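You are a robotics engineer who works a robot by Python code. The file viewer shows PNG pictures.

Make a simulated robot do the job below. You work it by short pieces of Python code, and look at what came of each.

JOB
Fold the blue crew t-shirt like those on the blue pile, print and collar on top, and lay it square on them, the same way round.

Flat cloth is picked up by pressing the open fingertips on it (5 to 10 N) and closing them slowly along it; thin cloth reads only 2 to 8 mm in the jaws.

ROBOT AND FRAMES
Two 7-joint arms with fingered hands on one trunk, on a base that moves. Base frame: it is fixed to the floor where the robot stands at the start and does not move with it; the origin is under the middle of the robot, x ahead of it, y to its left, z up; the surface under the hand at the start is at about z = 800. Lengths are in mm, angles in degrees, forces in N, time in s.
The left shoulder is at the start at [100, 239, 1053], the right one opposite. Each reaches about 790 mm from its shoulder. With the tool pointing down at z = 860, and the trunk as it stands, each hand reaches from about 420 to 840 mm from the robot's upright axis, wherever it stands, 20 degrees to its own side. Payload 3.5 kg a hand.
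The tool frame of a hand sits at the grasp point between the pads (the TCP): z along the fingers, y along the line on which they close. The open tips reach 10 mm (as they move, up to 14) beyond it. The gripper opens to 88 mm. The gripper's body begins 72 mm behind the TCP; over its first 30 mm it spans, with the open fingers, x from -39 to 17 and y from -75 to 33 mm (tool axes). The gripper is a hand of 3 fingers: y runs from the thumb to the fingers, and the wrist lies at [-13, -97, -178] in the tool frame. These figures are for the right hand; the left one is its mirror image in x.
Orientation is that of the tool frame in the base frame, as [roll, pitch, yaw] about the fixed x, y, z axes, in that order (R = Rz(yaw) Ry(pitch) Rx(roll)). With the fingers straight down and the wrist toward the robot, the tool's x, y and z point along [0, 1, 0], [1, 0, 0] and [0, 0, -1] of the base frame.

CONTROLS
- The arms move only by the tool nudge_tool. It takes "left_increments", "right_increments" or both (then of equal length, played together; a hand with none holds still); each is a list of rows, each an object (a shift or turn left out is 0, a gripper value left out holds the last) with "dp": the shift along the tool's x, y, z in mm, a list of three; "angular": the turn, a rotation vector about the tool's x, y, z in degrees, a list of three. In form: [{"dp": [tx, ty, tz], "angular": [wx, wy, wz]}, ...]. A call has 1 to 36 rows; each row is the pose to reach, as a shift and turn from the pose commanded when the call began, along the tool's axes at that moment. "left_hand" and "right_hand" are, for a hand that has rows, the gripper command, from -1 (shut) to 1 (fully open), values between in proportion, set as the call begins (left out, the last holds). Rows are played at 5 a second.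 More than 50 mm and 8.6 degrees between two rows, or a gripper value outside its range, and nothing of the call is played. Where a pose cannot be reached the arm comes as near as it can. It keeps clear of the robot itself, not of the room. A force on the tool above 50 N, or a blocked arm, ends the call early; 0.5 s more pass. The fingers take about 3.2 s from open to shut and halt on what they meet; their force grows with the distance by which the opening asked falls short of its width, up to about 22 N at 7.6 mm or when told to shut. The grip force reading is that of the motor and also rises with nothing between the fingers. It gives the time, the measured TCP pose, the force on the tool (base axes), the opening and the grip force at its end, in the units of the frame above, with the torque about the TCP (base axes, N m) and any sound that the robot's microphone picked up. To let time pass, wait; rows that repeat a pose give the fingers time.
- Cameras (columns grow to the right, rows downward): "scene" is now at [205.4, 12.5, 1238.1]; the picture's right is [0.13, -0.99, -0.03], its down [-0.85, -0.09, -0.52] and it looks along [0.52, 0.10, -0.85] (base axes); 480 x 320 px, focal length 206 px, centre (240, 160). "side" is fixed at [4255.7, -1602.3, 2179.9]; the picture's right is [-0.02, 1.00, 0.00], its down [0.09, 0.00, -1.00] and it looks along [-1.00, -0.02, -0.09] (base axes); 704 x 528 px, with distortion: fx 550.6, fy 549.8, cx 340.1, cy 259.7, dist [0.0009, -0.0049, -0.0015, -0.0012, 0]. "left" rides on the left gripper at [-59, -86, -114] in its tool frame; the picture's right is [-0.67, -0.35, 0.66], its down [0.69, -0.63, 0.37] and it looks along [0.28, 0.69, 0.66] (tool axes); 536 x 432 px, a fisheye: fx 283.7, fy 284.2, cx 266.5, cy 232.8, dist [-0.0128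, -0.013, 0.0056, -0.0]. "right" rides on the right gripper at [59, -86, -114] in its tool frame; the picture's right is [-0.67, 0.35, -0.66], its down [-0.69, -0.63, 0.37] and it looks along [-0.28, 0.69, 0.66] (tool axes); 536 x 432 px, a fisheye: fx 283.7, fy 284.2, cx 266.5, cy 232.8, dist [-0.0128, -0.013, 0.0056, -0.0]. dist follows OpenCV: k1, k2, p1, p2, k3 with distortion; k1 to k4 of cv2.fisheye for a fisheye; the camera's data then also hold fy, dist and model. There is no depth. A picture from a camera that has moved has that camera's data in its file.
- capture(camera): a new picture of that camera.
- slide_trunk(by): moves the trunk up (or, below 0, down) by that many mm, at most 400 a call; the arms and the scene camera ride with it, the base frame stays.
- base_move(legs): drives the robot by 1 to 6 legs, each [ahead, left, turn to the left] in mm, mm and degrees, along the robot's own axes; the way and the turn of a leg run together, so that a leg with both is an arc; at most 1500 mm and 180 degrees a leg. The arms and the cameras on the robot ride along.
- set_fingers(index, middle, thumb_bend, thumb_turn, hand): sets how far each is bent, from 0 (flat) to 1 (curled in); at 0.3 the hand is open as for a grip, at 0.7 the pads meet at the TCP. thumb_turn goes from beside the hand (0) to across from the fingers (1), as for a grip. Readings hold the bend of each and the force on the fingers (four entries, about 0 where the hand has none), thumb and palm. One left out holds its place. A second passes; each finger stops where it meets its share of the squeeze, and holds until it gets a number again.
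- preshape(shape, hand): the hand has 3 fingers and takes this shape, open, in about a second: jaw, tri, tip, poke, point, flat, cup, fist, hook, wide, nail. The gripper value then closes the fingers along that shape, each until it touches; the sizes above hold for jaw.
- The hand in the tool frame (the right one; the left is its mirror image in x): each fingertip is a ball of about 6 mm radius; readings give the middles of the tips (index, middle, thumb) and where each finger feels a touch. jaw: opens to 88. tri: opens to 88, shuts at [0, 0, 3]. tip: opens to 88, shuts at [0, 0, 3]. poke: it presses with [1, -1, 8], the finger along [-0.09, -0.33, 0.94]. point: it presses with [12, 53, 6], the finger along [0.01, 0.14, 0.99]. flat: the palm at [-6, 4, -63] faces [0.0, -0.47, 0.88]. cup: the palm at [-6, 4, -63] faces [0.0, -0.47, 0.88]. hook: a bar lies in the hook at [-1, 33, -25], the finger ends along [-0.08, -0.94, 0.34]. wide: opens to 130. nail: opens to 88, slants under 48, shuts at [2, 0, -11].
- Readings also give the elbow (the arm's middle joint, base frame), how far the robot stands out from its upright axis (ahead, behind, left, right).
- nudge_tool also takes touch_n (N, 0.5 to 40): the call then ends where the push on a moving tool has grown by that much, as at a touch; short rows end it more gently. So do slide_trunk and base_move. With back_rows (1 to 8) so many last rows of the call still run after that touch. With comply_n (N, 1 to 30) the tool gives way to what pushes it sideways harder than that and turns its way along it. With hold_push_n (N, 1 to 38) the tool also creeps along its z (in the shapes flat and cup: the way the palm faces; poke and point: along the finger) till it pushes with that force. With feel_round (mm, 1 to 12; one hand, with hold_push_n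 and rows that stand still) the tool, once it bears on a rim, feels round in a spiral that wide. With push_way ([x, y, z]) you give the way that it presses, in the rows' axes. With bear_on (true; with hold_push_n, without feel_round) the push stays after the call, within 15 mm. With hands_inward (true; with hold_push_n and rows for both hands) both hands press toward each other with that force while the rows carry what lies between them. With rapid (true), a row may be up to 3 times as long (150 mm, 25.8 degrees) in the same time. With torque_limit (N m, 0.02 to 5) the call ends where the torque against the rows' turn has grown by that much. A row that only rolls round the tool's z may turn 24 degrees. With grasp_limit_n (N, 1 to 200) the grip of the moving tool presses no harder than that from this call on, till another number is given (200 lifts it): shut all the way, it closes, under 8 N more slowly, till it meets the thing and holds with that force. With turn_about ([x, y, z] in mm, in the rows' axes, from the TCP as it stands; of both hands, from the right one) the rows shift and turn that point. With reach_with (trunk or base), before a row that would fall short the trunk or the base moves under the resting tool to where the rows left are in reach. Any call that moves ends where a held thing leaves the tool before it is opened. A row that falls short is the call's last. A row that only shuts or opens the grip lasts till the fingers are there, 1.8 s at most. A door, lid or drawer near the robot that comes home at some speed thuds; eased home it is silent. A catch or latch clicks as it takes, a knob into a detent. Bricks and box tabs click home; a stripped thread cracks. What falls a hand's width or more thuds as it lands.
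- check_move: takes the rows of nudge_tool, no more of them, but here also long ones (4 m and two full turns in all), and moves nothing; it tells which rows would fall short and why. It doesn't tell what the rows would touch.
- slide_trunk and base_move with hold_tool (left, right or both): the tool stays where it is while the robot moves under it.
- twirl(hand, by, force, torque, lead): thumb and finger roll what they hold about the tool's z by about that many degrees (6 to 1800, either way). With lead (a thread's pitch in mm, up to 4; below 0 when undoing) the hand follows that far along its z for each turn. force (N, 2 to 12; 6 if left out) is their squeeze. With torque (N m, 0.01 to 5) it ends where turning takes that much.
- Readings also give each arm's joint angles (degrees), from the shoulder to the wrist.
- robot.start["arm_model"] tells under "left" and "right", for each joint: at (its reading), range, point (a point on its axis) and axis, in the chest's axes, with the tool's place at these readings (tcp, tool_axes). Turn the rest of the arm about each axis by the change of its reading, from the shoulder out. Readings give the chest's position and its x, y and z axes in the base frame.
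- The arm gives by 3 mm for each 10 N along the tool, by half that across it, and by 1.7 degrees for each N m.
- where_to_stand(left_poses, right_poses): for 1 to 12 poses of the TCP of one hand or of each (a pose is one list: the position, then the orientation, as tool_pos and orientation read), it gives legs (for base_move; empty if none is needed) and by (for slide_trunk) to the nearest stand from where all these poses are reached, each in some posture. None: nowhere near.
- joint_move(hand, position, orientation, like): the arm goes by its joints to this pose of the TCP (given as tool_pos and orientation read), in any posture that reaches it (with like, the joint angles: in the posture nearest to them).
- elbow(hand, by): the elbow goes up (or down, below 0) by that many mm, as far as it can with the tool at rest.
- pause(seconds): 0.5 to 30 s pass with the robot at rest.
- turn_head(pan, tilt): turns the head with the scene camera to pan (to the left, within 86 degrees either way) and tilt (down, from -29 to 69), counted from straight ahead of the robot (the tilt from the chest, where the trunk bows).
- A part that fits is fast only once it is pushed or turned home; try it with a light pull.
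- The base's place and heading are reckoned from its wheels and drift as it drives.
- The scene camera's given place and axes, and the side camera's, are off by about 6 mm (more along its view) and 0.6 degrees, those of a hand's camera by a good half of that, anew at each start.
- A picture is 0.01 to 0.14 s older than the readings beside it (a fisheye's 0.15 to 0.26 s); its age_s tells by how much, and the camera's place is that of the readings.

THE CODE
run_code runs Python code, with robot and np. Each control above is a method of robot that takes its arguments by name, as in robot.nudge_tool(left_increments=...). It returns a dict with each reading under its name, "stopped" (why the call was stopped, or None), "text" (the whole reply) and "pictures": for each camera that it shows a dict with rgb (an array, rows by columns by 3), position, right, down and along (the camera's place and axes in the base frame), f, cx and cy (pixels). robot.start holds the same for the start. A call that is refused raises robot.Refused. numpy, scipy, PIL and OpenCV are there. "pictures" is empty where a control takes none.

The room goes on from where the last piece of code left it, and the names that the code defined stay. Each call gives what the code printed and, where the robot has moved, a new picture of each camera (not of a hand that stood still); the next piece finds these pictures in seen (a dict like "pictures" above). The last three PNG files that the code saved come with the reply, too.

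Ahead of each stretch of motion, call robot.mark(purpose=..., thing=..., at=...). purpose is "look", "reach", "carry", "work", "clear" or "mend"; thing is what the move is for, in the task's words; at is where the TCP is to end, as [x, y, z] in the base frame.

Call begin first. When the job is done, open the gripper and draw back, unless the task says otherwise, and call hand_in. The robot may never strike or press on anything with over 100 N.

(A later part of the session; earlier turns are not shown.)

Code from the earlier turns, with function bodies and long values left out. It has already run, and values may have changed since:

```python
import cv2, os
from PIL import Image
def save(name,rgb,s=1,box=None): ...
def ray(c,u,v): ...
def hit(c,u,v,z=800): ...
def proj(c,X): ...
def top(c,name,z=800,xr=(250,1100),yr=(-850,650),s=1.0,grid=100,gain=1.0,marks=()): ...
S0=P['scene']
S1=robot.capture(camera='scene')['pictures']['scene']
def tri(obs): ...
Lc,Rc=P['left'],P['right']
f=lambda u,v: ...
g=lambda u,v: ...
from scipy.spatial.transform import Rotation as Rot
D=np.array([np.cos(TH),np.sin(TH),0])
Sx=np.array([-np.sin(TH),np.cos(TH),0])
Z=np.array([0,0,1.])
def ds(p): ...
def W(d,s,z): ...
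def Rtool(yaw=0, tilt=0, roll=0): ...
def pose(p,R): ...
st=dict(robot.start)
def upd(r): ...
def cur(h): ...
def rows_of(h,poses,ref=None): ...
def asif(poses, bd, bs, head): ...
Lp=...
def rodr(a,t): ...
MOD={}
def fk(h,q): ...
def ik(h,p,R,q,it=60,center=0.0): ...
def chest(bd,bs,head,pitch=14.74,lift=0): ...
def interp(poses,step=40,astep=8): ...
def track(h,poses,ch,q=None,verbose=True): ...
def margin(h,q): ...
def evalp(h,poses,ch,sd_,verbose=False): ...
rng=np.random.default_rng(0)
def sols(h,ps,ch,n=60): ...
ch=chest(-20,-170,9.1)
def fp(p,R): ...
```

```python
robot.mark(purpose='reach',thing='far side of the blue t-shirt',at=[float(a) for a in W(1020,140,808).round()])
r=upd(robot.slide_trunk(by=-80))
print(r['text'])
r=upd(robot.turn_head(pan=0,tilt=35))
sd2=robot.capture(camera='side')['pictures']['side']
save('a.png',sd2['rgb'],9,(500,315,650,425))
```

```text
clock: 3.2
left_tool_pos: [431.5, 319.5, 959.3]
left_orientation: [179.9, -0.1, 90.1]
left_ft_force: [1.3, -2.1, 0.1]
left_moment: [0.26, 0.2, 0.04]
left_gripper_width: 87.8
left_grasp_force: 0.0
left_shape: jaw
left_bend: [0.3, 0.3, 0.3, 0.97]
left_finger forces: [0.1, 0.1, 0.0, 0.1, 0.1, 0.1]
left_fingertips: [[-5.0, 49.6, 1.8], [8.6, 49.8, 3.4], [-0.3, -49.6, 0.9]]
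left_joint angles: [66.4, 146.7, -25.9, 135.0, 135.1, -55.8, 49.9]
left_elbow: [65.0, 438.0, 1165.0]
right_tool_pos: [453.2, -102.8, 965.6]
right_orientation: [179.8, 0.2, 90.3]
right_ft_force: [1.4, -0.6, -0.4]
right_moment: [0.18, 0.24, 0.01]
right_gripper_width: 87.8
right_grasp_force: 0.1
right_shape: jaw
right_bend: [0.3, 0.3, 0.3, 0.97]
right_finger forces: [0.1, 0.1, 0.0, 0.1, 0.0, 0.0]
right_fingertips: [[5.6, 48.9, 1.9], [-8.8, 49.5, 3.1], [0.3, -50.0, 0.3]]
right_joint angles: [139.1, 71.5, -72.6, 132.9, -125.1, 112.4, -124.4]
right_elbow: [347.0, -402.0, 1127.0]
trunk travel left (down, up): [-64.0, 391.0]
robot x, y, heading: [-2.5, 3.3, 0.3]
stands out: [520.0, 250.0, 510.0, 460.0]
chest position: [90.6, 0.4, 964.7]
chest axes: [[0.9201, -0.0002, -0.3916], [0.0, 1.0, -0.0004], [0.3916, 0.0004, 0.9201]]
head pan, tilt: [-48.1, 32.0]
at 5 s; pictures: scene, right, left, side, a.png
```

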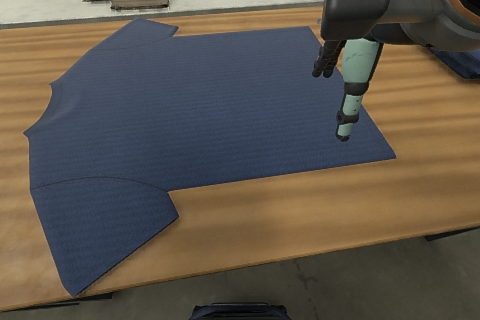

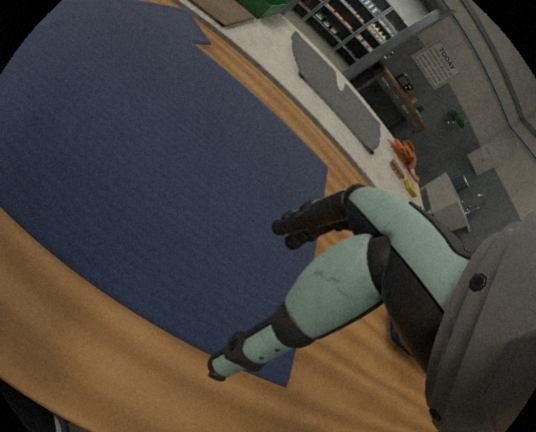

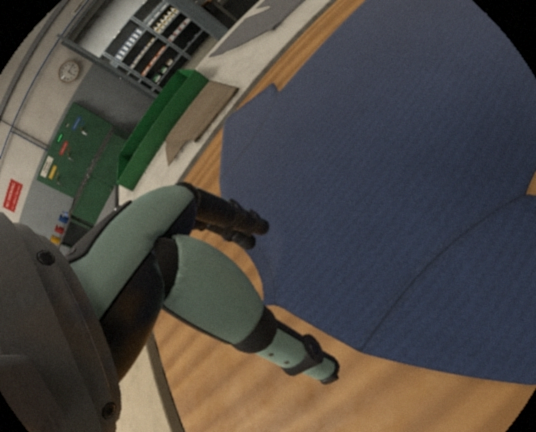

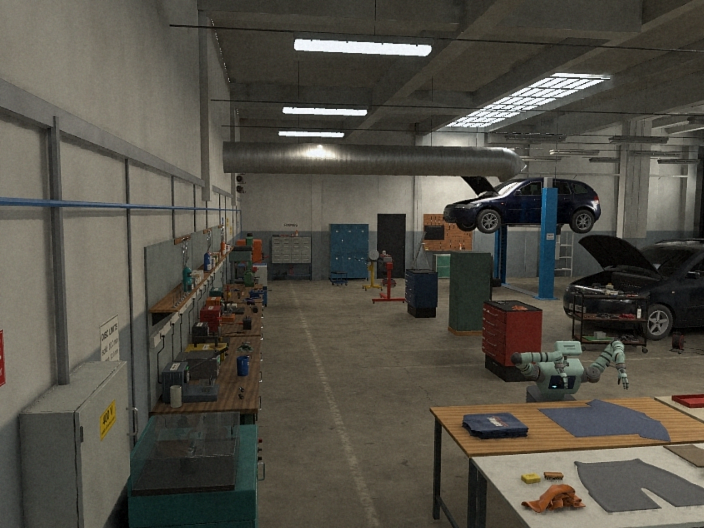

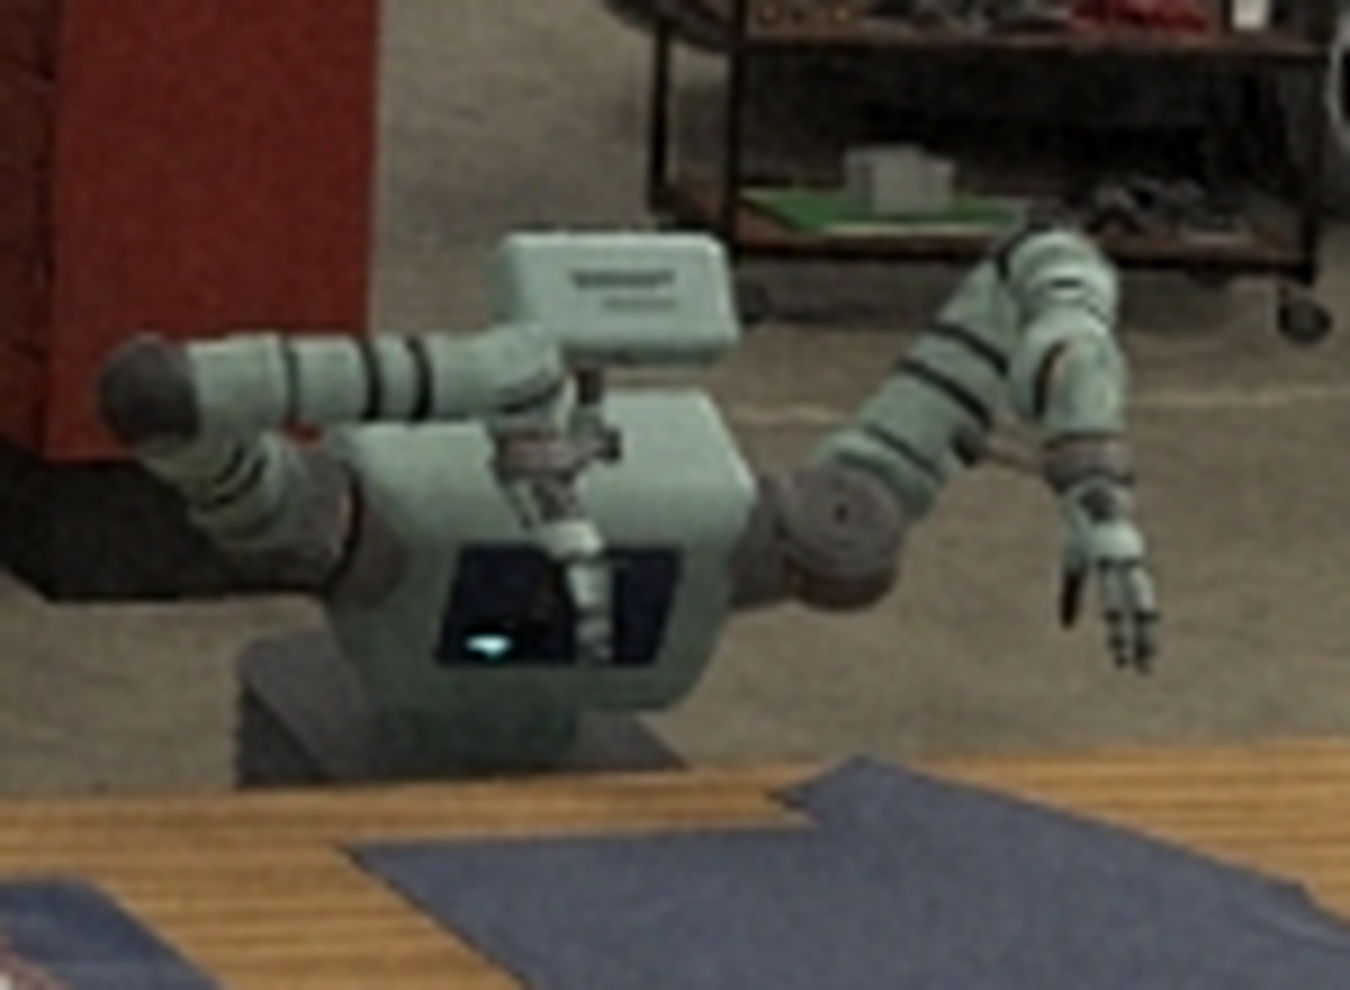

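```python
for dl,dr in [(960,850),(980,870),(1000,885),(1020,900),(1000,950),(980,980)]:
  for ss in (0,-75,-150,150):
    r=robot.where_to_stand(left_poses=[fp(W(dl,150+ss,810),Rtool(0,0))],right_poses=[fp(W(dr,-345+ss,810),Rtool(0,0))])
    l=r['legs']
    print(dl,dr,ss,l,r['by'],None if not l else ds([l[0][0]-2.5,l[0][1]+3.3,0]).round()[:2])
```

```text
960 850 0 None None None
960 850 -75 None None None
960 850 -150 [[150.0, -150.0, 0.0]] 0.0 [ 122. -168.]
960 850 150 None None None
980 870 0 None None None
980 870 -75 None None None
980 870 -150 None None None
980 870 150 None None None
1000 885 0 None None None
1000 885 -75 None None None
1000 885 -150 None None None
1000 885 150 None None None
1020 900 0 None None None
1020 900 -75 None None None
1020 900 -150 None None None
1020 900 150 None None None
1000 950 0 None None None
1000 950 -75 None None None
1000 950 -150 None None None
1000 950 150 None None None
980 980 0 None None None
980 980 -75 None None None
980 980 -150 None None None
980 980 150 None None None
at 5 s; pictures: scene, side
```

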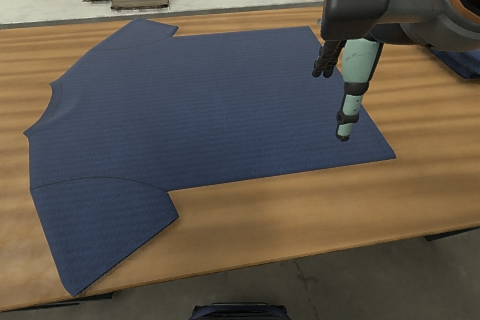

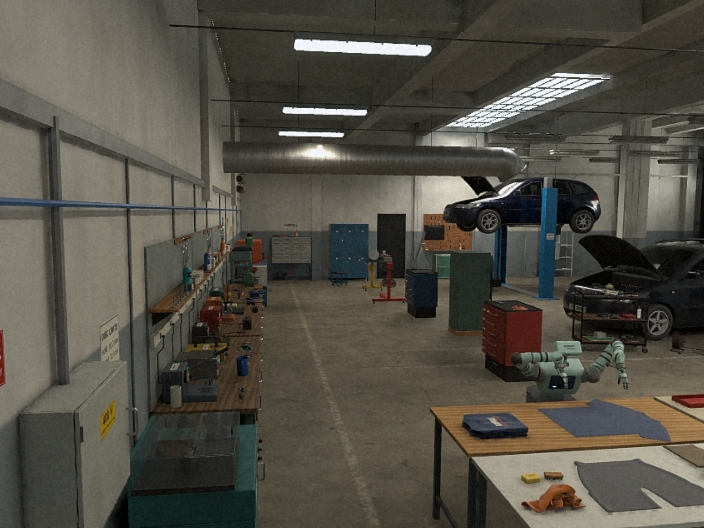

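```python
from scipy.optimize import least_squares
from scipy import ndimage as ndi
S2,L2,R2=seen['scene'],robot.capture(camera='left')['pictures']['left'],robot.capture(camera='right')['pictures']['right']
def rays(c,uv):
    uv=np.asarray(uv,float);fy=c.get('fy',c['f'])
    x=(uv[:,0]-c['cx'])/c['f'];y=(uv[:,1]-c['cy'])/fy
    if c.get('model')=='fisheye':
        rd=np.hypot(x,y);th=rd.copy();k=c['dist']
        for _ in range(10): th=rd/(1+k[0]*th**2+k[1]*th**4+k[2]*th**6+k[3]*th**8)
        s=np.sin(th)/np.maximum(rd,1e-9);return np.stack([x*s,y*s,np.cos(th)],1)
    d=np.stack([x,y,np.ones_like(x)],1);return d/np.linalg.norm(d,axis=1)[:,None]
def axes(c): return np.stack([c['right'],c['down'],c['along']],1)
def edgepts(c):
    im=cv2.GaussianBlur(c['rgb'].astype(np.float32),(0,0),0.7)
    f=im[...,0]-im[...,2]
    wood=f>45;blue=f<-10
    ok=ndi.binary_dilation(wood,iterations=3)&ndi.binary_dilation(blue,iterations=3)
    mx=ndi.maximum_filter(f,7);mn=ndi.minimum_filter(f,7);g=f-(mx+mn)/2
    P_=[]
    a,b=g[:,:-1],g[:,1:];m=(a*b<0)&ok[:,:-1];v,u=np.nonzero(m);P_.append(np.stack([u+a[m]/(a[m]-b[m]),v],1))
    a,b=g[:-1],g[1:];m=(a*b<0)&ok[:-1];v,u=np.nonzero(m);P_.append(np.stack([u,v+a[m]/(a[m]-b[m])],1))
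    return np.vstack(P_)
names=['hemN','pitN','slNlow','slNtip','shN','colN','colF','shF','slFtip','slFlow','pitF','hemF']
V0=np.array([ds(hit(S0,pts_[0]/3-.5,pts_[1]/3-.5,805))[:2] for pts_ in [dict(hemN=(1167,498),hemF=(1003,145),pitN=(638,520),pitF=(657,160),slNlow=(660,573),slNtip=(460,695),slFlow=(672,133),slFtip=(578,106),shN=(367,490),shF=(470,186),colN=(343,372),colF=(387,262))[n] for n in names]])
use=[0,1,2,3,7,8,9,10,11]
def segd(Q,V):
    out=[];ins=[]
    for i in use:
        a,b=V[i],V[(i+1)%12];t=(b-a)/np.linalg.norm(b-a);n=np.array([-t[1],t[0]])
        l=(Q-a)@t;out.append((Q-a)@n);ins.append((l>8)&(l<np.linalg.norm(b-a)-8))
    return np.array(out).T,np.array(ins).T
def corr(c,e):
    c=dict(c);A=axes(c);c['position']=c['position']+A@e[:3];A=A@Rot.from_rotvec(e[3:],degrees=True).as_matrix()
    c['right'],c['down'],c['along']=A.T;return c
def onplane(c,dl,z):
    d=dl@axes(c).T;X=c['position']+d*((z-c['position'][2])/d[:,2])[:,None];return np.stack([X@D,X@Sx],1)
views=[(S0,0),(S1,0),(S2,0),(Lc,1),(L2,1),(Rc,2),(R2,2)]
data=[]
for c,k in views:
    uv=edgepts(c)[::2];dl=rays(c,uv);Q=onplane(c,dl,805);dd,ins=segd(Q,V0);dd=np.where(ins,np.abs(dd),1e9);j=dd.argmin(1);m=dd.min(1)<22
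    uv,dl,j=uv[m],dl[m],j[m];ii=np.arange(len(j))
    d0=segd(onplane(c,dl,805),V0)[0][ii,j];du=segd(onplane(c,rays(c,uv+[1,0]),805),V0)[0][ii,j]-d0;dv=segd(onplane(c,rays(c,uv+[0,1]),805),V0)[0][ii,j]-d0
    data.append((c,k,dl,j,np.hypot(du,dv)));print(len(j),end=' ')
sig=np.array([[4,4,6,.4,.4,.4],[2.5,2.5,3.5,.25,.25,.25],[2.5,2.5,3.5,.25,.25,.25]])
def res(x):
    V=x[:24].reshape(12,2);z=x[24];E=x[25:].reshape(3,6);r=[]
    for c,k,dl,j,w in data:
        r.append(segd(onplane(corr(c,E[k]),dl,z),V)[0][np.arange(len(j)),j]/w/1.5)
    return np.concatenate(r+[(E/sig).ravel(),(V-V0).ravel()/40])
o=least_squares(res,np.r_[V0.ravel(),805,np.zeros(18)],loss='soft_l1',f_scale=1.0)
V=o.x[:24].reshape(12,2);ZT=o.x[24];E=o.x[25:].reshape(3,6)
print('z',ZT,'rms px',np.median(np.abs(o.fun))*1.5);print(E.round(2));print({n:v.round().tolist() for n,v in zip(names,V)})
```

```text
389 263 393 169 137 357 313 z 803.6512562811773 rms px 0.09341307954208494
[[ 0.54 10.55  1.    0.12  0.18  0.14]
 [ 0.4  -1.85  1.55 -0.13  0.17 -0.31]
 [-0.89 -2.38 -3.56 -0.23 -0.11  0.28]]
{'hemN': [427.0, -363.0], 'pitN': [429.0, 47.0], 'slNlow': [378.0, 39.0], 'slNtip': [295.0, 173.0], 'shN': [476.0, 285.0], 'colN': [611.0, 343.0], 'colF': [768.0, 342.0], 'shF': [896.0, 270.0], 'slFtip': [1058.0, 168.0], 'slFlow': [982.0, 38.0], 'pitF': [922.0, 42.0], 'hemF': [920.0, -365.0]}
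at 5 s; pictures: none, as the robot has not moved
```

```python
EC={'scene':E[0],'left':E[1],'right':E[2]}
def cam(n,c=None):
    if c is None: c=robot.capture(camera=n)['pictures'][n]
    return corr(c,EC[n])
S1c=corr(S1,E[0])
f=lambda u,v:(145+u/12-.5,60+v/12-.5)
print([ds(hit(S1c,*f(*uv),802)).round() for uv in [(715,742),(168,425),(1215,490)]])
print([ds(hit(S1c,*f(*uv),848)).round() for uv in [(715,640),(148,315),(730,145),(1235,378)]])
print('edge',[ds(hit(corr(S0,E[0]),u/3-.5,v/3-.5,801)).round() for u,v in [(0,716),(700,689),(1439,667)]])
r=upd(robot.slide_trunk(by=50))
print({k:st[k] for k in st if 'chest' in k or 'joint' in k or 'trunk' in k or 'tool_pos' in k})
for dl,dr in [(989,864),(1000,885),(1020,900),(1000,950)]:
  for ss in (0,-75,-150):
    r=robot.where_to_stand(left_poses=[fp(W(dl,150+ss,810),Rtool(0,0))],right_poses=[fp(W(dr,-345+ss,810),Rtool(0,0))])
    l=r['legs']
    print(dl,dr,ss,l,r['by'],None if not l else ds([l[0][0]-2.5,l[0][1]+3.3,0]).round()[:2])
sd2=robot.capture(camera='side')['pictures']['side']
save('a.png',sd2['rgb'],9,(500,315,650,425))
```

```text
[array([ 614., -659.,  802.]), array([ 881., -664.,  802.]), array([ 609., -969.,  802.])]
[array([ 608., -646.,  848.]), array([ 876., -655.,  848.]), array([ 883., -973.,  848.]), array([ 614., -974.,  848.])]
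edge [array([298., 488., 801.]), array([298.,   5., 801.]), array([ 293., -488.,  801.])]
{'left_tool_pos': [433.6, 319.5, 1006.1], 'left_joint angles': [50.0, 141.4, -19.3, 132.2, 128.2, -52.3, 53.3], 'right_tool_pos': [456.5, -102.5, 1012.4], 'right_joint angles': [132.1, 69.9, -77.1, 130.2, -126.5, 105.6, -123.3], 'trunk travel left (down, up)': [-114.0, 341.0], 'chest position': [64.8, 0.6, 1025.5], 'chest axes': [[0.9528, -0.0002, -0.3037], [0.0, 1.0, -0.0006], [0.3037, 0.0006, 0.9528]]}
989 864 0 [[225.0, -75.0, 0.0]] 0.0 [ 208. -106.]
989 864 -75 [[225.0, -75.0, 0.0]] 0.0 [ 208. -106.]
989 864 -150 [[225.0, -75.0, 0.0]] 0.0 [ 208. -106.]
1000 885 0 [[225.0, -75.0, 0.0]] 0.0 [ 208. -106.]
1000 885 -75 [[225.0, -75.0, 0.0]] 0.0 [ 208. -106.]
1000 885 -150 [[225.0, -75.0, 0.0]] 0.0 [ 208. -106.]
1020 900 0 None None None
1020 900 -75 None None None
1020 900 -150 None None None
1000 950 0 None None None
1000 950 -75 None None None
1000 950 -150 None None None
at 6 s; pictures: scene, right, left, side, a.png
```

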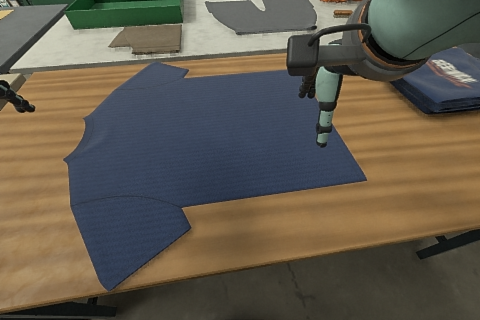

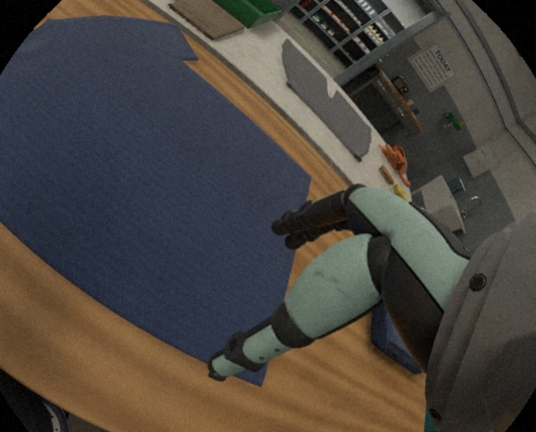

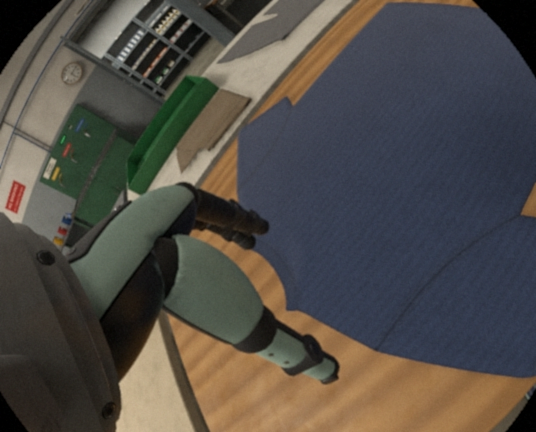

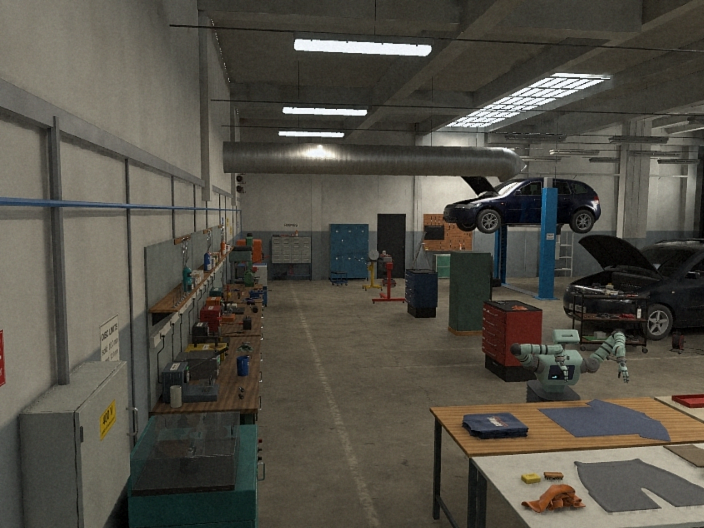

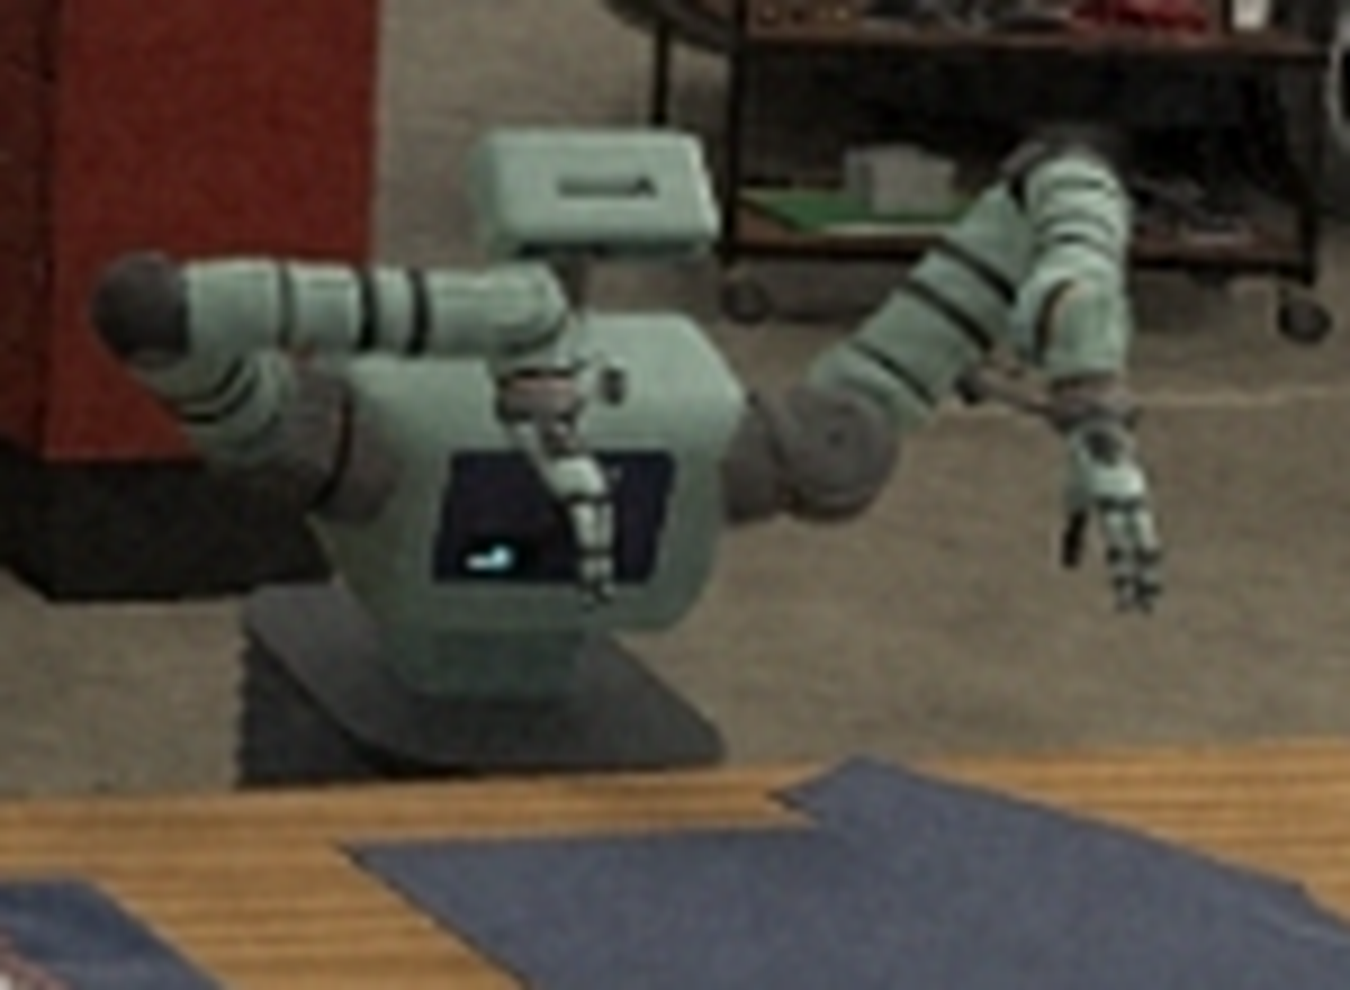

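```python
def chest_now():
    return np.array(st['chest position'],float),np.array(st['chest axes'],float).T
def chest_at(bd,bs,head):
    x,y,h=st['robot x, y, heading'];c,Rc_=chest_now()
    Rb=Rot.from_euler('z',head-h,degrees=True).as_matrix()
    return W(bd,bs,0)+Rb@(c-[x,y,0]),Rb@Rc_
def best(h,ps,ch,branch,n=40):
    c,Rc_=ch;out=[]
    for i in range(n):
        q=np.array([80,60,-60,80,70*branch if branch>0 else -130,-50*branch,50 if branch>0 else -130],float)+rng.normal(0,1,7)*[20,20,35,20,25,15,25]
        q,e,a,pts=ik(h,Rc_.T@(ps[0]-c),Rc_.T@ps[1],q,60,0)
        el=c+Rc_@pts[3]
        if e<1.5 and a<0.7 and q[5]*branch<0 and q[1]>15 and q[0]>20 and el[2]>930: out.append((margin(h,q),q,el))
    if not out: return None
    m,q,el=max(out,key=lambda t:min(t[0],30)+0.01*min(t[2][2],1080));return round(m),q.round().astype(int).tolist(),ds(el).round().astype(int).tolist()
ch=chest_at(195,-100,-2)
for h,L in [('left',[(989,152,880,0),(989,152,811,0),(900,152,950,0),(810,152,970,0),(700,152,930,0),(640,152,830,0)]),('right',[(864,-343,860,0),(864,-343,811,0),(810,-343,870,0),(740,-343,825,0),(740,-343,825,25)])]:
    for d,s,z,t in L:
        ps=(W(d,s,z),Rtool(0,t));print(h,d,z,t,'B',best(h,ps,ch,1),'A',best(h,ps,ch,-1) if h=='right' else '')
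ch=chest_at(40,-100,-2)
for h,L in [('left',[(810,152,970,0),(700,152,930,10),(640,152,830,0),(640,152,830,30)]),('right',[(810,-343,870,0),(780,-343,860,15),(740,-343,825,25)])]:
    for d,s,z,t in L:
        ps=(W(d,s,z),Rtool(0,t));print(h,d,z,t,'B',best(h,ps,ch,1),'A',best(h,ps,ch,-1) if h=='right' else '')
```

```text
left 989 880 0 B (31, [118, 69, -116, 63, 115, -47, 43], [621, 237, 1119]) A 
left 989 811 0 B (50, [100, 69, -97, 62, 100, -47, 48], [627, 249, 1061]) A 
left 900 950 0 B (53, [94, 87, -63, 91, 100, -81, 65], [565, 321, 1087]) A 
left 810 970 0 B (32, [75, 98, -39, 112, 105, -91, 77], [510, 359, 1089]) A 
left 700 930 0 B (8, [23, 82, 22, 136, 110, -119, 96], [470, 386, 981]) A 
left 640 830 0 B None A 
right 864 860 0 B (56, [111, 49, -91, 78, 92, -61, 67], [529, -510, 1084]) A (33, [123, 47, -111, 78, -105, 48, -139], [529, -487, 1130])
right 864 811 0 B (34, [118, 45, -113, 77, 92, -43, 70], [538, -485, 1105]) A (35, [112, 46, -102, 77, -118, 50, -137], [536, -499, 1082])
right 810 870 0 B (43, [121, 57, -104, 95, 90, -56, 79], [501, -530, 1133]) A (37, [116, 58, -97, 95, -124, 61, -135], [502, -538, 1115])
right 740 825 0 B (31, [123, 62, -113, 113, 74, -54, 98], [481, -550, 1140]) A (28, [128, 60, -119, 113, -134, 50, -106], [483, -538, 1157])
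right 740 825 25 B (18, [113, 65, -111, 126, 32, -71, 133], [473, -575, 1099]) A None
left 810 970 0 B (54, [116, 77, -92, 68, 110, -71, 50], [445, 267, 1125]) A 
left 700 930 10 B (31, [88, 99, -66, 113, 82, -68, 79], [359, 355, 1097]) A 
left 640 830 0 B (25, [37, 86, -17, 119, 81, -84, 81], [345, 373, 997]) A 
left 640 830 30 B (11, [21, 94, -21, 133, 25, -67, 113], [309, 390, 1019]) A 
right 810 870 0 B None A None
right 780 860 15 B (42, [115, 42, -105, 67, 75, -39, 73], [392, -475, 1088]) A (37, [113, 42, -101, 67, -127, 41, -129], [391, -479, 1080])
right 740 825 25 B (43, [109, 49, -104, 87, 36, -46, 111], [373, -517, 1068]) A None
at 6 s; pictures: none, as the robot has not moved
```

```python
def best2(h,ps,ch,n=60):
    c,Rc_=ch;out={1:[],-1:[]};m=MOD[h]
    for i in range(n):
        q=np.r_[np.array([80,60,-60,80])+rng.normal(0,1,4)*[20,20,35,20],rng.uniform(-150,150),rng.uniform(-120,120),rng.uniform(-150,150)]
        q,e,a,pts=ik(h,Rc_.T@(ps[0]-c),Rc_.T@ps[1],q,50,0)
        el=c+Rc_@pts[3]
        if e<1.5 and a<0.7 and q[1]>15 and q[0]>20 and 930<el[2]: out[-1 if q[5]>0 else 1].append((margin(h,q),q,el))
    s=''
    for b,nm in((1,'B'),(-1,'A')):
        if out[b]:
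            mm,q,el=max(out[b],key=lambda t:min(t[0],30)+0.01*min(t[2][2],1080));s+=f' {nm} {round(mm)} {q.round().astype(int).tolist()} z{round(el[2])}'
        else: s+=f' {nm} none'
    return s
for stand,h,d,s,z,yaw,t in [((70,-100,12),'right',740,-343,825,0,25),((70,-100,12),'right',740,-343,825,0,15),((-60,-130,15),'right',484,-343,811,0,0),((90,-100,9),'right',595,-343,825,0,-25),
    ((150,150,9),'right',780,280,815,90,0),((150,150,9),'left',570,280,815,-90,0),((150,150,9),'left',570,280,815,90,0),((150,150,9),'right',780,0,1100,90,0),((150,150,9),'left',570,0,1100,-90,0),
    ((150,-250,9),'right',780,-320,840,90,25),((150,-250,9),'left',570,-320,840,-90,-25),((150,-250,9),'left',570,-320,840,90,25),
    ((150,-100,9),'right',570,-30,830,90,0),((150,-100,9),'right',570,-30,830,-90,0),((150,-100,9),'left',780,-30,830,-90,0)]:
    print(stand,h,d,s,z,yaw,t,best2(h,(W(d,s,z),Rtool(yaw,t)),chest_at(*stand)))
```

```text
(70, -100, 12) right 740 -343 825 0 25  B 33 [107, 77, -108, 111, 30, -56, 122] z1088 A none
(70, -100, 12) right 740 -343 825 0 15  B 37 [106, 77, -102, 107, 51, -53, 103] z1089 A 7 [106, 77, -102, 107, -157, 53, -106] z1088
(-60, -130, 15) right 484 -343 811 0 0  B 14 [133, 82, -133, 129, 62, -57, 114] z1157 A 14 [129, 83, -128, 130, -149, 59, -99] z1147
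(90, -100, 9) right 595 -343 825 0 -25  B 30 [122, 78, -111, 114, 111, -70, 78] z1136 A 30 [117, 79, -104, 114, -110, 74, -142] z1123
(150, 150, 9) right 780 280 815 90 0  B none A none
(150, 150, 9) left 570 280 815 -90 0  B 16 [130, 76, -127, 128, 138, -27, -45] z1157 A 16 [132, 76, -130, 128, -52, 26, 119] z1163
(150, 150, 9) left 570 280 815 90 0  B 22 [126, 43, -107, 120, 142, -116, -135] z1142 A 24 [140, 36, -123, 120, -98, 95, -27] z1198
(150, 150, 9) right 780 0 1100 90 0  B 16 [143, 45, -130, 41, -148, -108, -40] z1215 A 32 [117, 44, -47, 40, -118, 132, 78] z1131
(150, 150, 9) left 570 0 1100 -90 0  B 32 [121, 24, -45, 83, 132, -101, 34] z1126 A 27 [116, 17, -33, 83, -127, 115, 145] z1091
(150, -250, 9) right 780 -320 840 90 25  B 23 [116, 47, -124, 67, -141, -63, -93] z1094 A 32 [112, 49, -115, 67, -4, 61, 59] z1079
(150, -250, 9) left 570 -320 840 -90 -25  B 38 [127, 30, -97, 101, 126, -65, 20] z1141 A 25 [94, 22, -58, 101, -139, 115, 146] z970
(150, -250, 9) left 570 -320 840 90 25  B none A none
(150, -100, 9) right 570 -30 830 90 0  B 31 [122, 42, -101, 113, 107, -32, 10] z1127 A 21 [144, 32, -126, 112, -1, 9, 112] z1214
(150, -100, 9) right 570 -30 830 -90 0  B none A none
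(150, -100, 9) left 780 -30 830 -90 0  B 31 [91, 45, -61, 68, 133, -82, -29] z995 A 47 [111, 48, -100, 69, -52, 62, 97] z1080
at 6 s; pictures: none, as the robot has not moved
```

```python
def brief(r=None):
    if r is not None and r.get('stopped'): print('STOPPED',r['stopped'])
    for h in ('left','right'):
        print(h,ds(st[h+'_tool_pos']).round(1),st[h+'_orientation'],'F',st[h+'_ft_force'],'w',st[h+'_gripper_width'],'g',st[h+'_grasp_force'],'q',st[h+'_joint angles'])
    x,y,hd=st['robot x, y, heading'];print('t',st['clock'],'base',ds([x,y,0]).round()[:2],hd,'chest z',st['chest position'][2])
def fl(p): return [float(a) for a in p]
robot.mark(purpose='reach',thing='far sleeve and far hem corner of the blue t-shirt',at=fl(W(989,152,811).round()))
r=upd(robot.base_move(legs=[[203,-72,0]]));brief(r)
print(r['text'][:300])
```

```text
left [ 664.6  145.2 1007.4] [-180.0, 0.0, 90.2] F [-0.1, -0.3, -0.4] w 87.8 g 0.1 q [50.2, 141.5, -19.3, 132.3, 128.3, -52.3, 53.3]
right [ 621.  -275.1 1013.8] [179.8, 0.4, 90.5] F [0.3, 0.1, 1.6] w 87.8 g 0.0 q [132.2, 69.9, -77.0, 130.2, -126.3, 105.8, -123.5]
t 8.2 base [ 185. -100.] 0.2 chest z 1025.7
clock: 8.2
left_tool_pos: [633.3, 248.5, 1007.4]
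left_orientation: [-180.0, 0.0, 90.2]
left_ft_force: [-0.1, -0.3, -0.4]
left_moment: [0.12, 0.0, -0.1]
left_gripper_width: 87.8
left_grasp_force: 0.1
left_shape: jaw
left_bend: [0.3, 0.3, 0.3, 0.97]
left_finger forces: [0.0, 0.1, 0.1, 0.0, 0.1, 0.1]
l
at 8 s; pictures: scene, right, left, side
```

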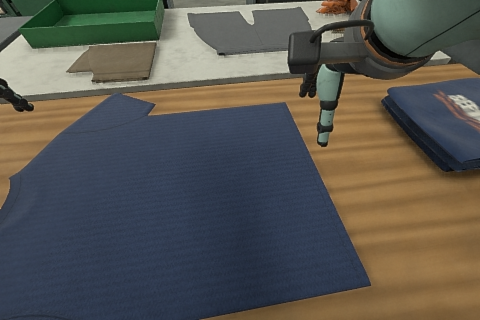

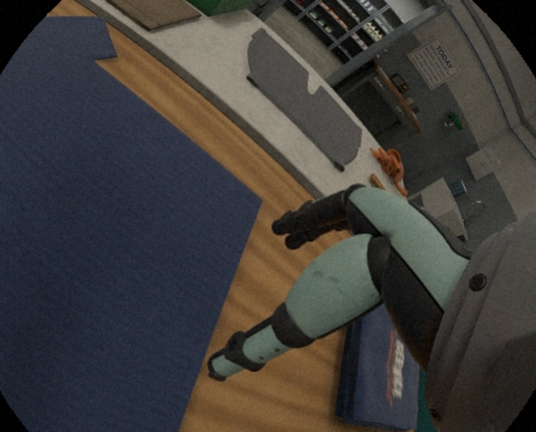

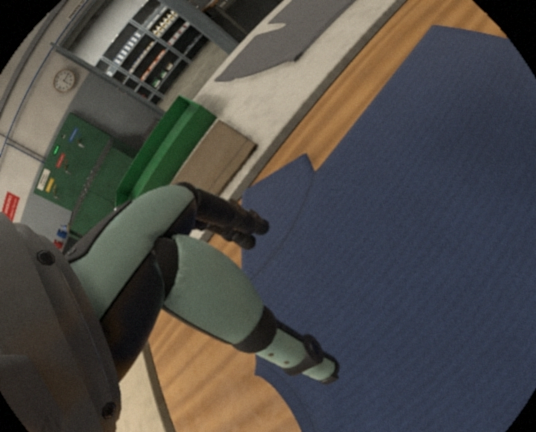

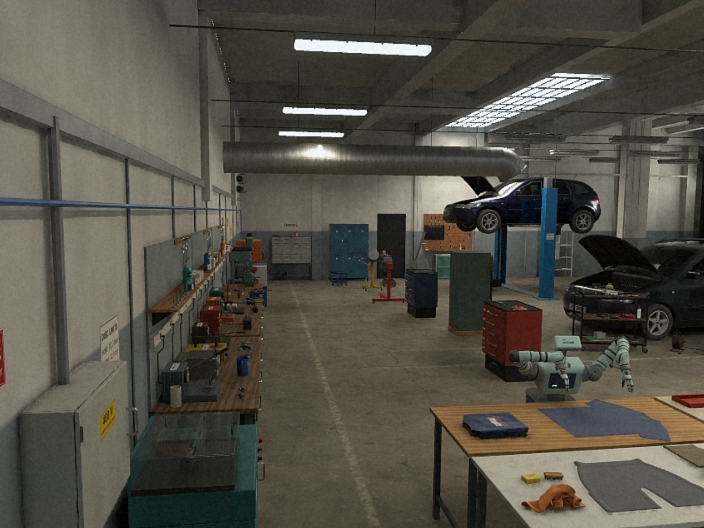

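```python
def topd(c,name,z=803,dr=(250,1100),sr=(-1050,450),s=1.0,grid=50,gain=1.4,marks=(),poly=()):
    dd=np.arange(dr[1],dr[0],-1/s); ss=np.arange(sr[1],sr[0],-1/s)
    S_,D_=np.meshgrid(ss,dd)
    X=D_[...,None]*D+S_[...,None]*Sx+z*Z
    uv=np.nan_to_num(proj(c,X).astype(np.float32),nan=-10)
    im=cv2.remap(c['rgb'],uv[...,0],uv[...,1],cv2.INTER_CUBIC)
    im=np.clip(im.astype(float)*gain,0,255).astype(np.uint8)
    ov=im.copy();px=lambda d,s_:(int(round((sr[1]-s_)*s)),int(round((dr[1]-d)*s)))
    G=lambda r:range(int(np.ceil(r[0]/grid))*grid,int(r[1])+1,grid)
    for d in G(dr): cv2.line(ov,px(d,sr[0]),px(d,sr[1]),(255,255,255),1)
    for q in G(sr): cv2.line(ov,px(dr[0],q),px(dr[1],q),(255,255,255),1)
    im=cv2.addWeighted(ov,0.18,im,0.82,0)
    for d in G(dr): cv2.putText(im,str(d),(2,px(d,0)[1]-2),0,0.42,(255,255,0),1)
    for q in G(sr): cv2.putText(im,str(q),(px(0,q)[0]+2,14),0,0.42,(255,255,0),1)
    for m in marks: cv2.circle(im,px(*m[:2]),4,(255,0,0),1)
    for pl in poly: cv2.polylines(im,[np.array([px(*m[:2]) for m in pl])],True,(0,255,0),1)
    if name: Image.fromarray(im).save(name)
    return im
def jm(h,p,R,like):
    q=pose(p,R);r=upd(robot.joint_move(hand=h,position=fl(q[:3]),orientation=fl(q[3:]),like=fl(like)));brief(r);return r
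jm('left',W(985,152,885),Rtool(),[105,62,-95,50,105,-45,42])
jm('right',W(860,-343,885),Rtool(),[110,49,-88,78,95,-62,65])
a=topd(cam('left'),None,dr=(850,1120),sr=(-20,330),s=2,poly=[V],marks=[(1030,152),(948,152)])
b=topd(cam('right'),None,dr=(750,1020),sr=(-480,-130),s=2,poly=[V],marks=[(905,-343),(823,-343)])
Image.fromarray(np.hstack([a,b])).save('a.png')
topd(cam('scene'),'b.png',poly=[V])
```

```text
left [986.3 152.7 883.1] [-179.8, 0.1, 99.2] F [0.4, -0.9, -0.7] w 87.8 g 0.1 q [106.8, 65.8, -92.0, 57.7, 106.0, -59.3, 45.0]
right [ 621.4 -274.8 1013.6] [179.8, 0.4, 90.5] F [0.6, 0.0, 0.2] w 87.8 g 0.1 q [132.4, 70.0, -77.0, 130.4, -126.2, 105.9, -123.4]
t 10.7 base [ 185. -100.] 0.2 chest z 1025.4
left [986.9 152.4 883.2] [-179.8, 0.1, 99.2] F [0.5, -1.8, -0.4] w 87.8 g 0.1 q [106.9, 65.8, -92.0, 57.8, 106.0, -59.4, 45.1]
right [ 860.  -343.1  884.2] [179.9, 0.0, 99.2] F [0.5, -0.3, -0.1] w 87.8 g 0.0 q [110.8, 54.6, -86.7, 81.1, 93.4, -66.5, 68.0]
t 15.1 base [ 185. -100.] 0.2 chest z 1025.0
at 15 s; pictures: scene, right, left, side, a.png, b.png
```

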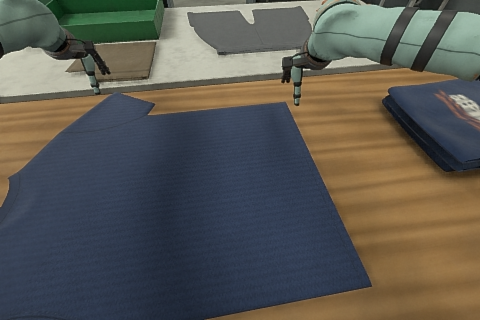

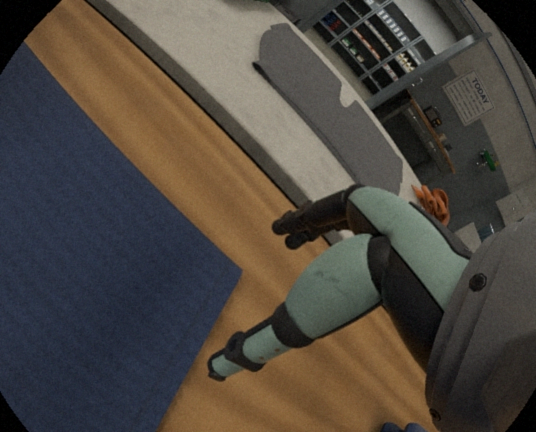

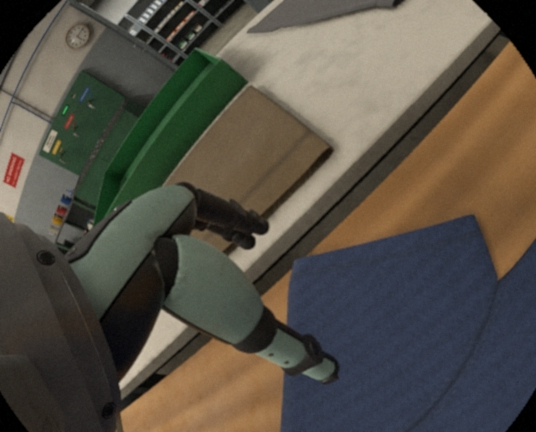

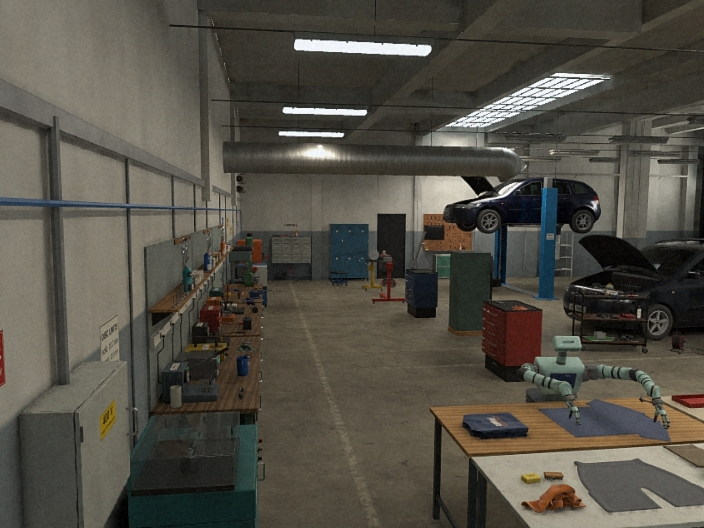

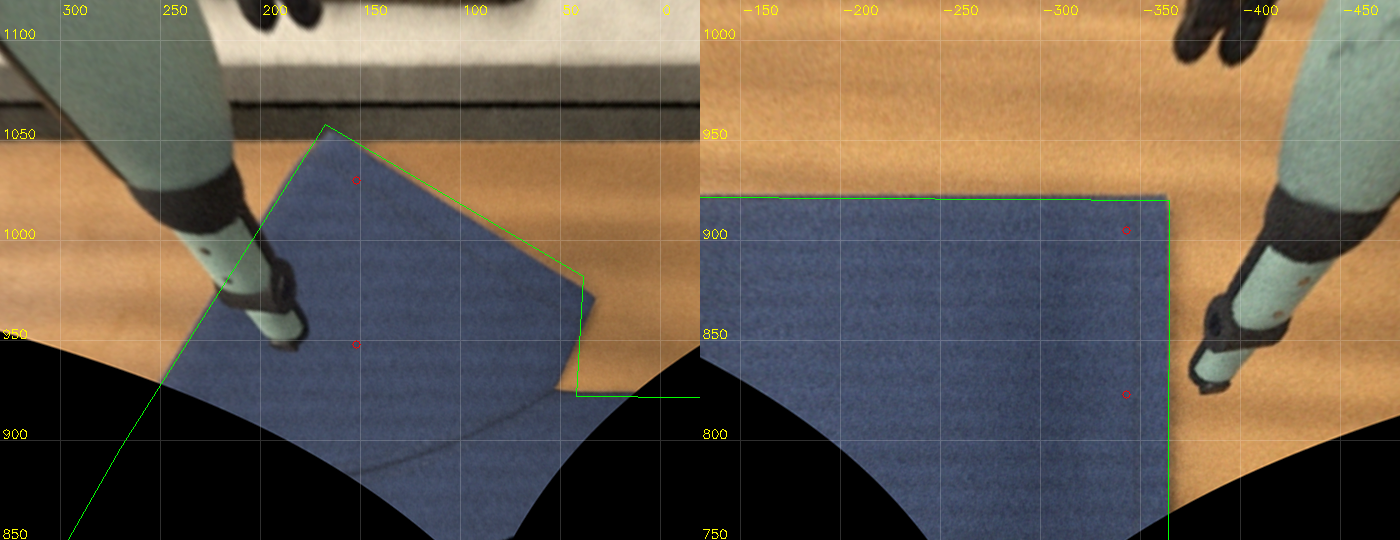

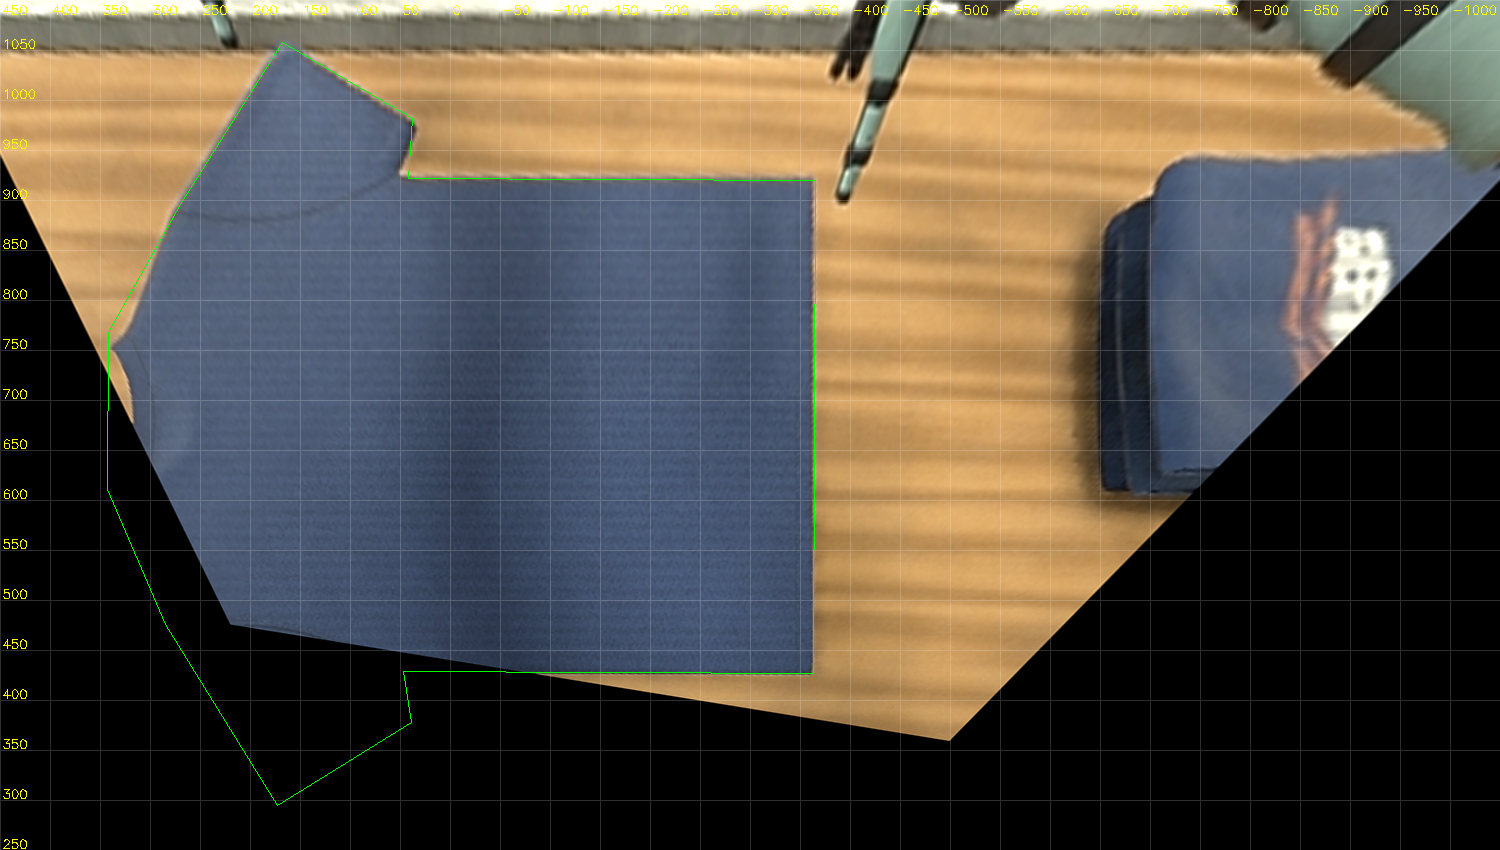

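```python
def move(L=None,R=None,lh=None,rh=None,check=False,**kw):
    a={}
    n=max(len(L or []),len(R or []))
    for h,ps,g in (('left',L,lh),('right',R,rh)):
        if ps:
            ps=list(ps)+[ps[-1]]*(n-len(ps))
            a[h+'_increments']=rows_of(h,ps)
            if g is not None and not check: a[h+'_hand']=g
    if check:
        r=robot.check_move(**a);print([l for l in r['text'].split('\n') if 'fingertips' not in l]);return r
    r=upd(robot.nudge_tool(**a,**kw));brief(r);return r
def line(a,b,n,ease=False):
    rv=Rot.from_matrix(a[1].T@b[1]).as_rotvec();out=[]
    for k in range(1,n+1):
        t=k/n
        if ease: t=0.5*t+0.5*(3*t*t-2*t**3)
        out.append((a[0]+(b[0]-a[0])*t,a[1]@Rot.from_rotvec(rv*t).as_matrix()))
    return out
def still(n): return [dict(dp=[0,0,0],angular=[0,0,0])]*n
def extra(r):
    keys=('tool_pos','orientation','ft_force','gripper_width','grasp_force','shape','bend','joint angles','elbow','trunk travel','robot x','stands out','chest','head pan','clock','moment')
    print('\n'.join(l for l in r['text'].split('\n') if not any(k in l.split(':')[0] for k in keys)))
move(line(cur('left'),(W(990,152,821),Rtool()),4,True),line(cur('right'),(W(866,-341,821),Rtool()),4,True),0.5,0.5)
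r=upd(robot.nudge_tool(left_increments=still(6),right_increments=still(6),hold_push_n=7));brief(r);extra(r)
```

```text
left [988.9 151.4 823.4] [179.7, -0.3, 99.2] F [0.1, -0.5, -0.7] w 65.1 g 0.1 q [100.9, 63.7, -92.3, 57.7, 99.9, -51.9, 46.3]
right [ 866.3 -341.1  821.3] [-179.9, 0.0, 99.2] F [0.3, 0.2, 0.7] w 64.4 g 0.2 q [104.6, 51.2, -87.6, 78.7, 85.8, -60.8, 69.0]
t 16.9 base [ 185. -100.] 0.2 chest z 1025.0
left [987.9 151.3 811.2] [179.5, -0.3, 99.2] F [0.0, -0.1, 4.9] w 65.5 g 0.0 q [99.5, 63.0, -92.3, 57.4, 98.6, -50.1, 46.6]
right [ 866.  -341.2  811.6] [179.9, 0.0, 99.1] F [0.1, -1.5, 5.6] w 64.4 g 0.0 q [103.5, 50.6, -87.7, 78.3, 84.2, -59.8, 69.3]
t 18.4 base [ 185. -100.] 0.2 chest z 1025.3
left_mean force: [-0.18, -0.81, 1.33]
left_finger forces: [0.0, 0.0, 0.1, 0.0, 0.0, 0.0]
left_fingertips: [[-4.8, 39.0, 2.3], [9.3, 39.2, 2.6], [0.0, -40.4, 1.7]]
right_mean force: [0.48, -0.08, 1.39]
right_finger forces: [0.0, 0.1, 0.0, 0.0, 0.0, 0.0]
right_fingertips: [[5.5, 39.1, 2.6], [-9.3, 38.5, 2.9], [-0.3, -39.7, 1.8]]
left joints allow a turn about the tool's z of: [40.0, -60.0]
right joints allow a turn about the tool's z of: [80.0, -70.0]
at 18 s; pictures: scene, right, left, side
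```

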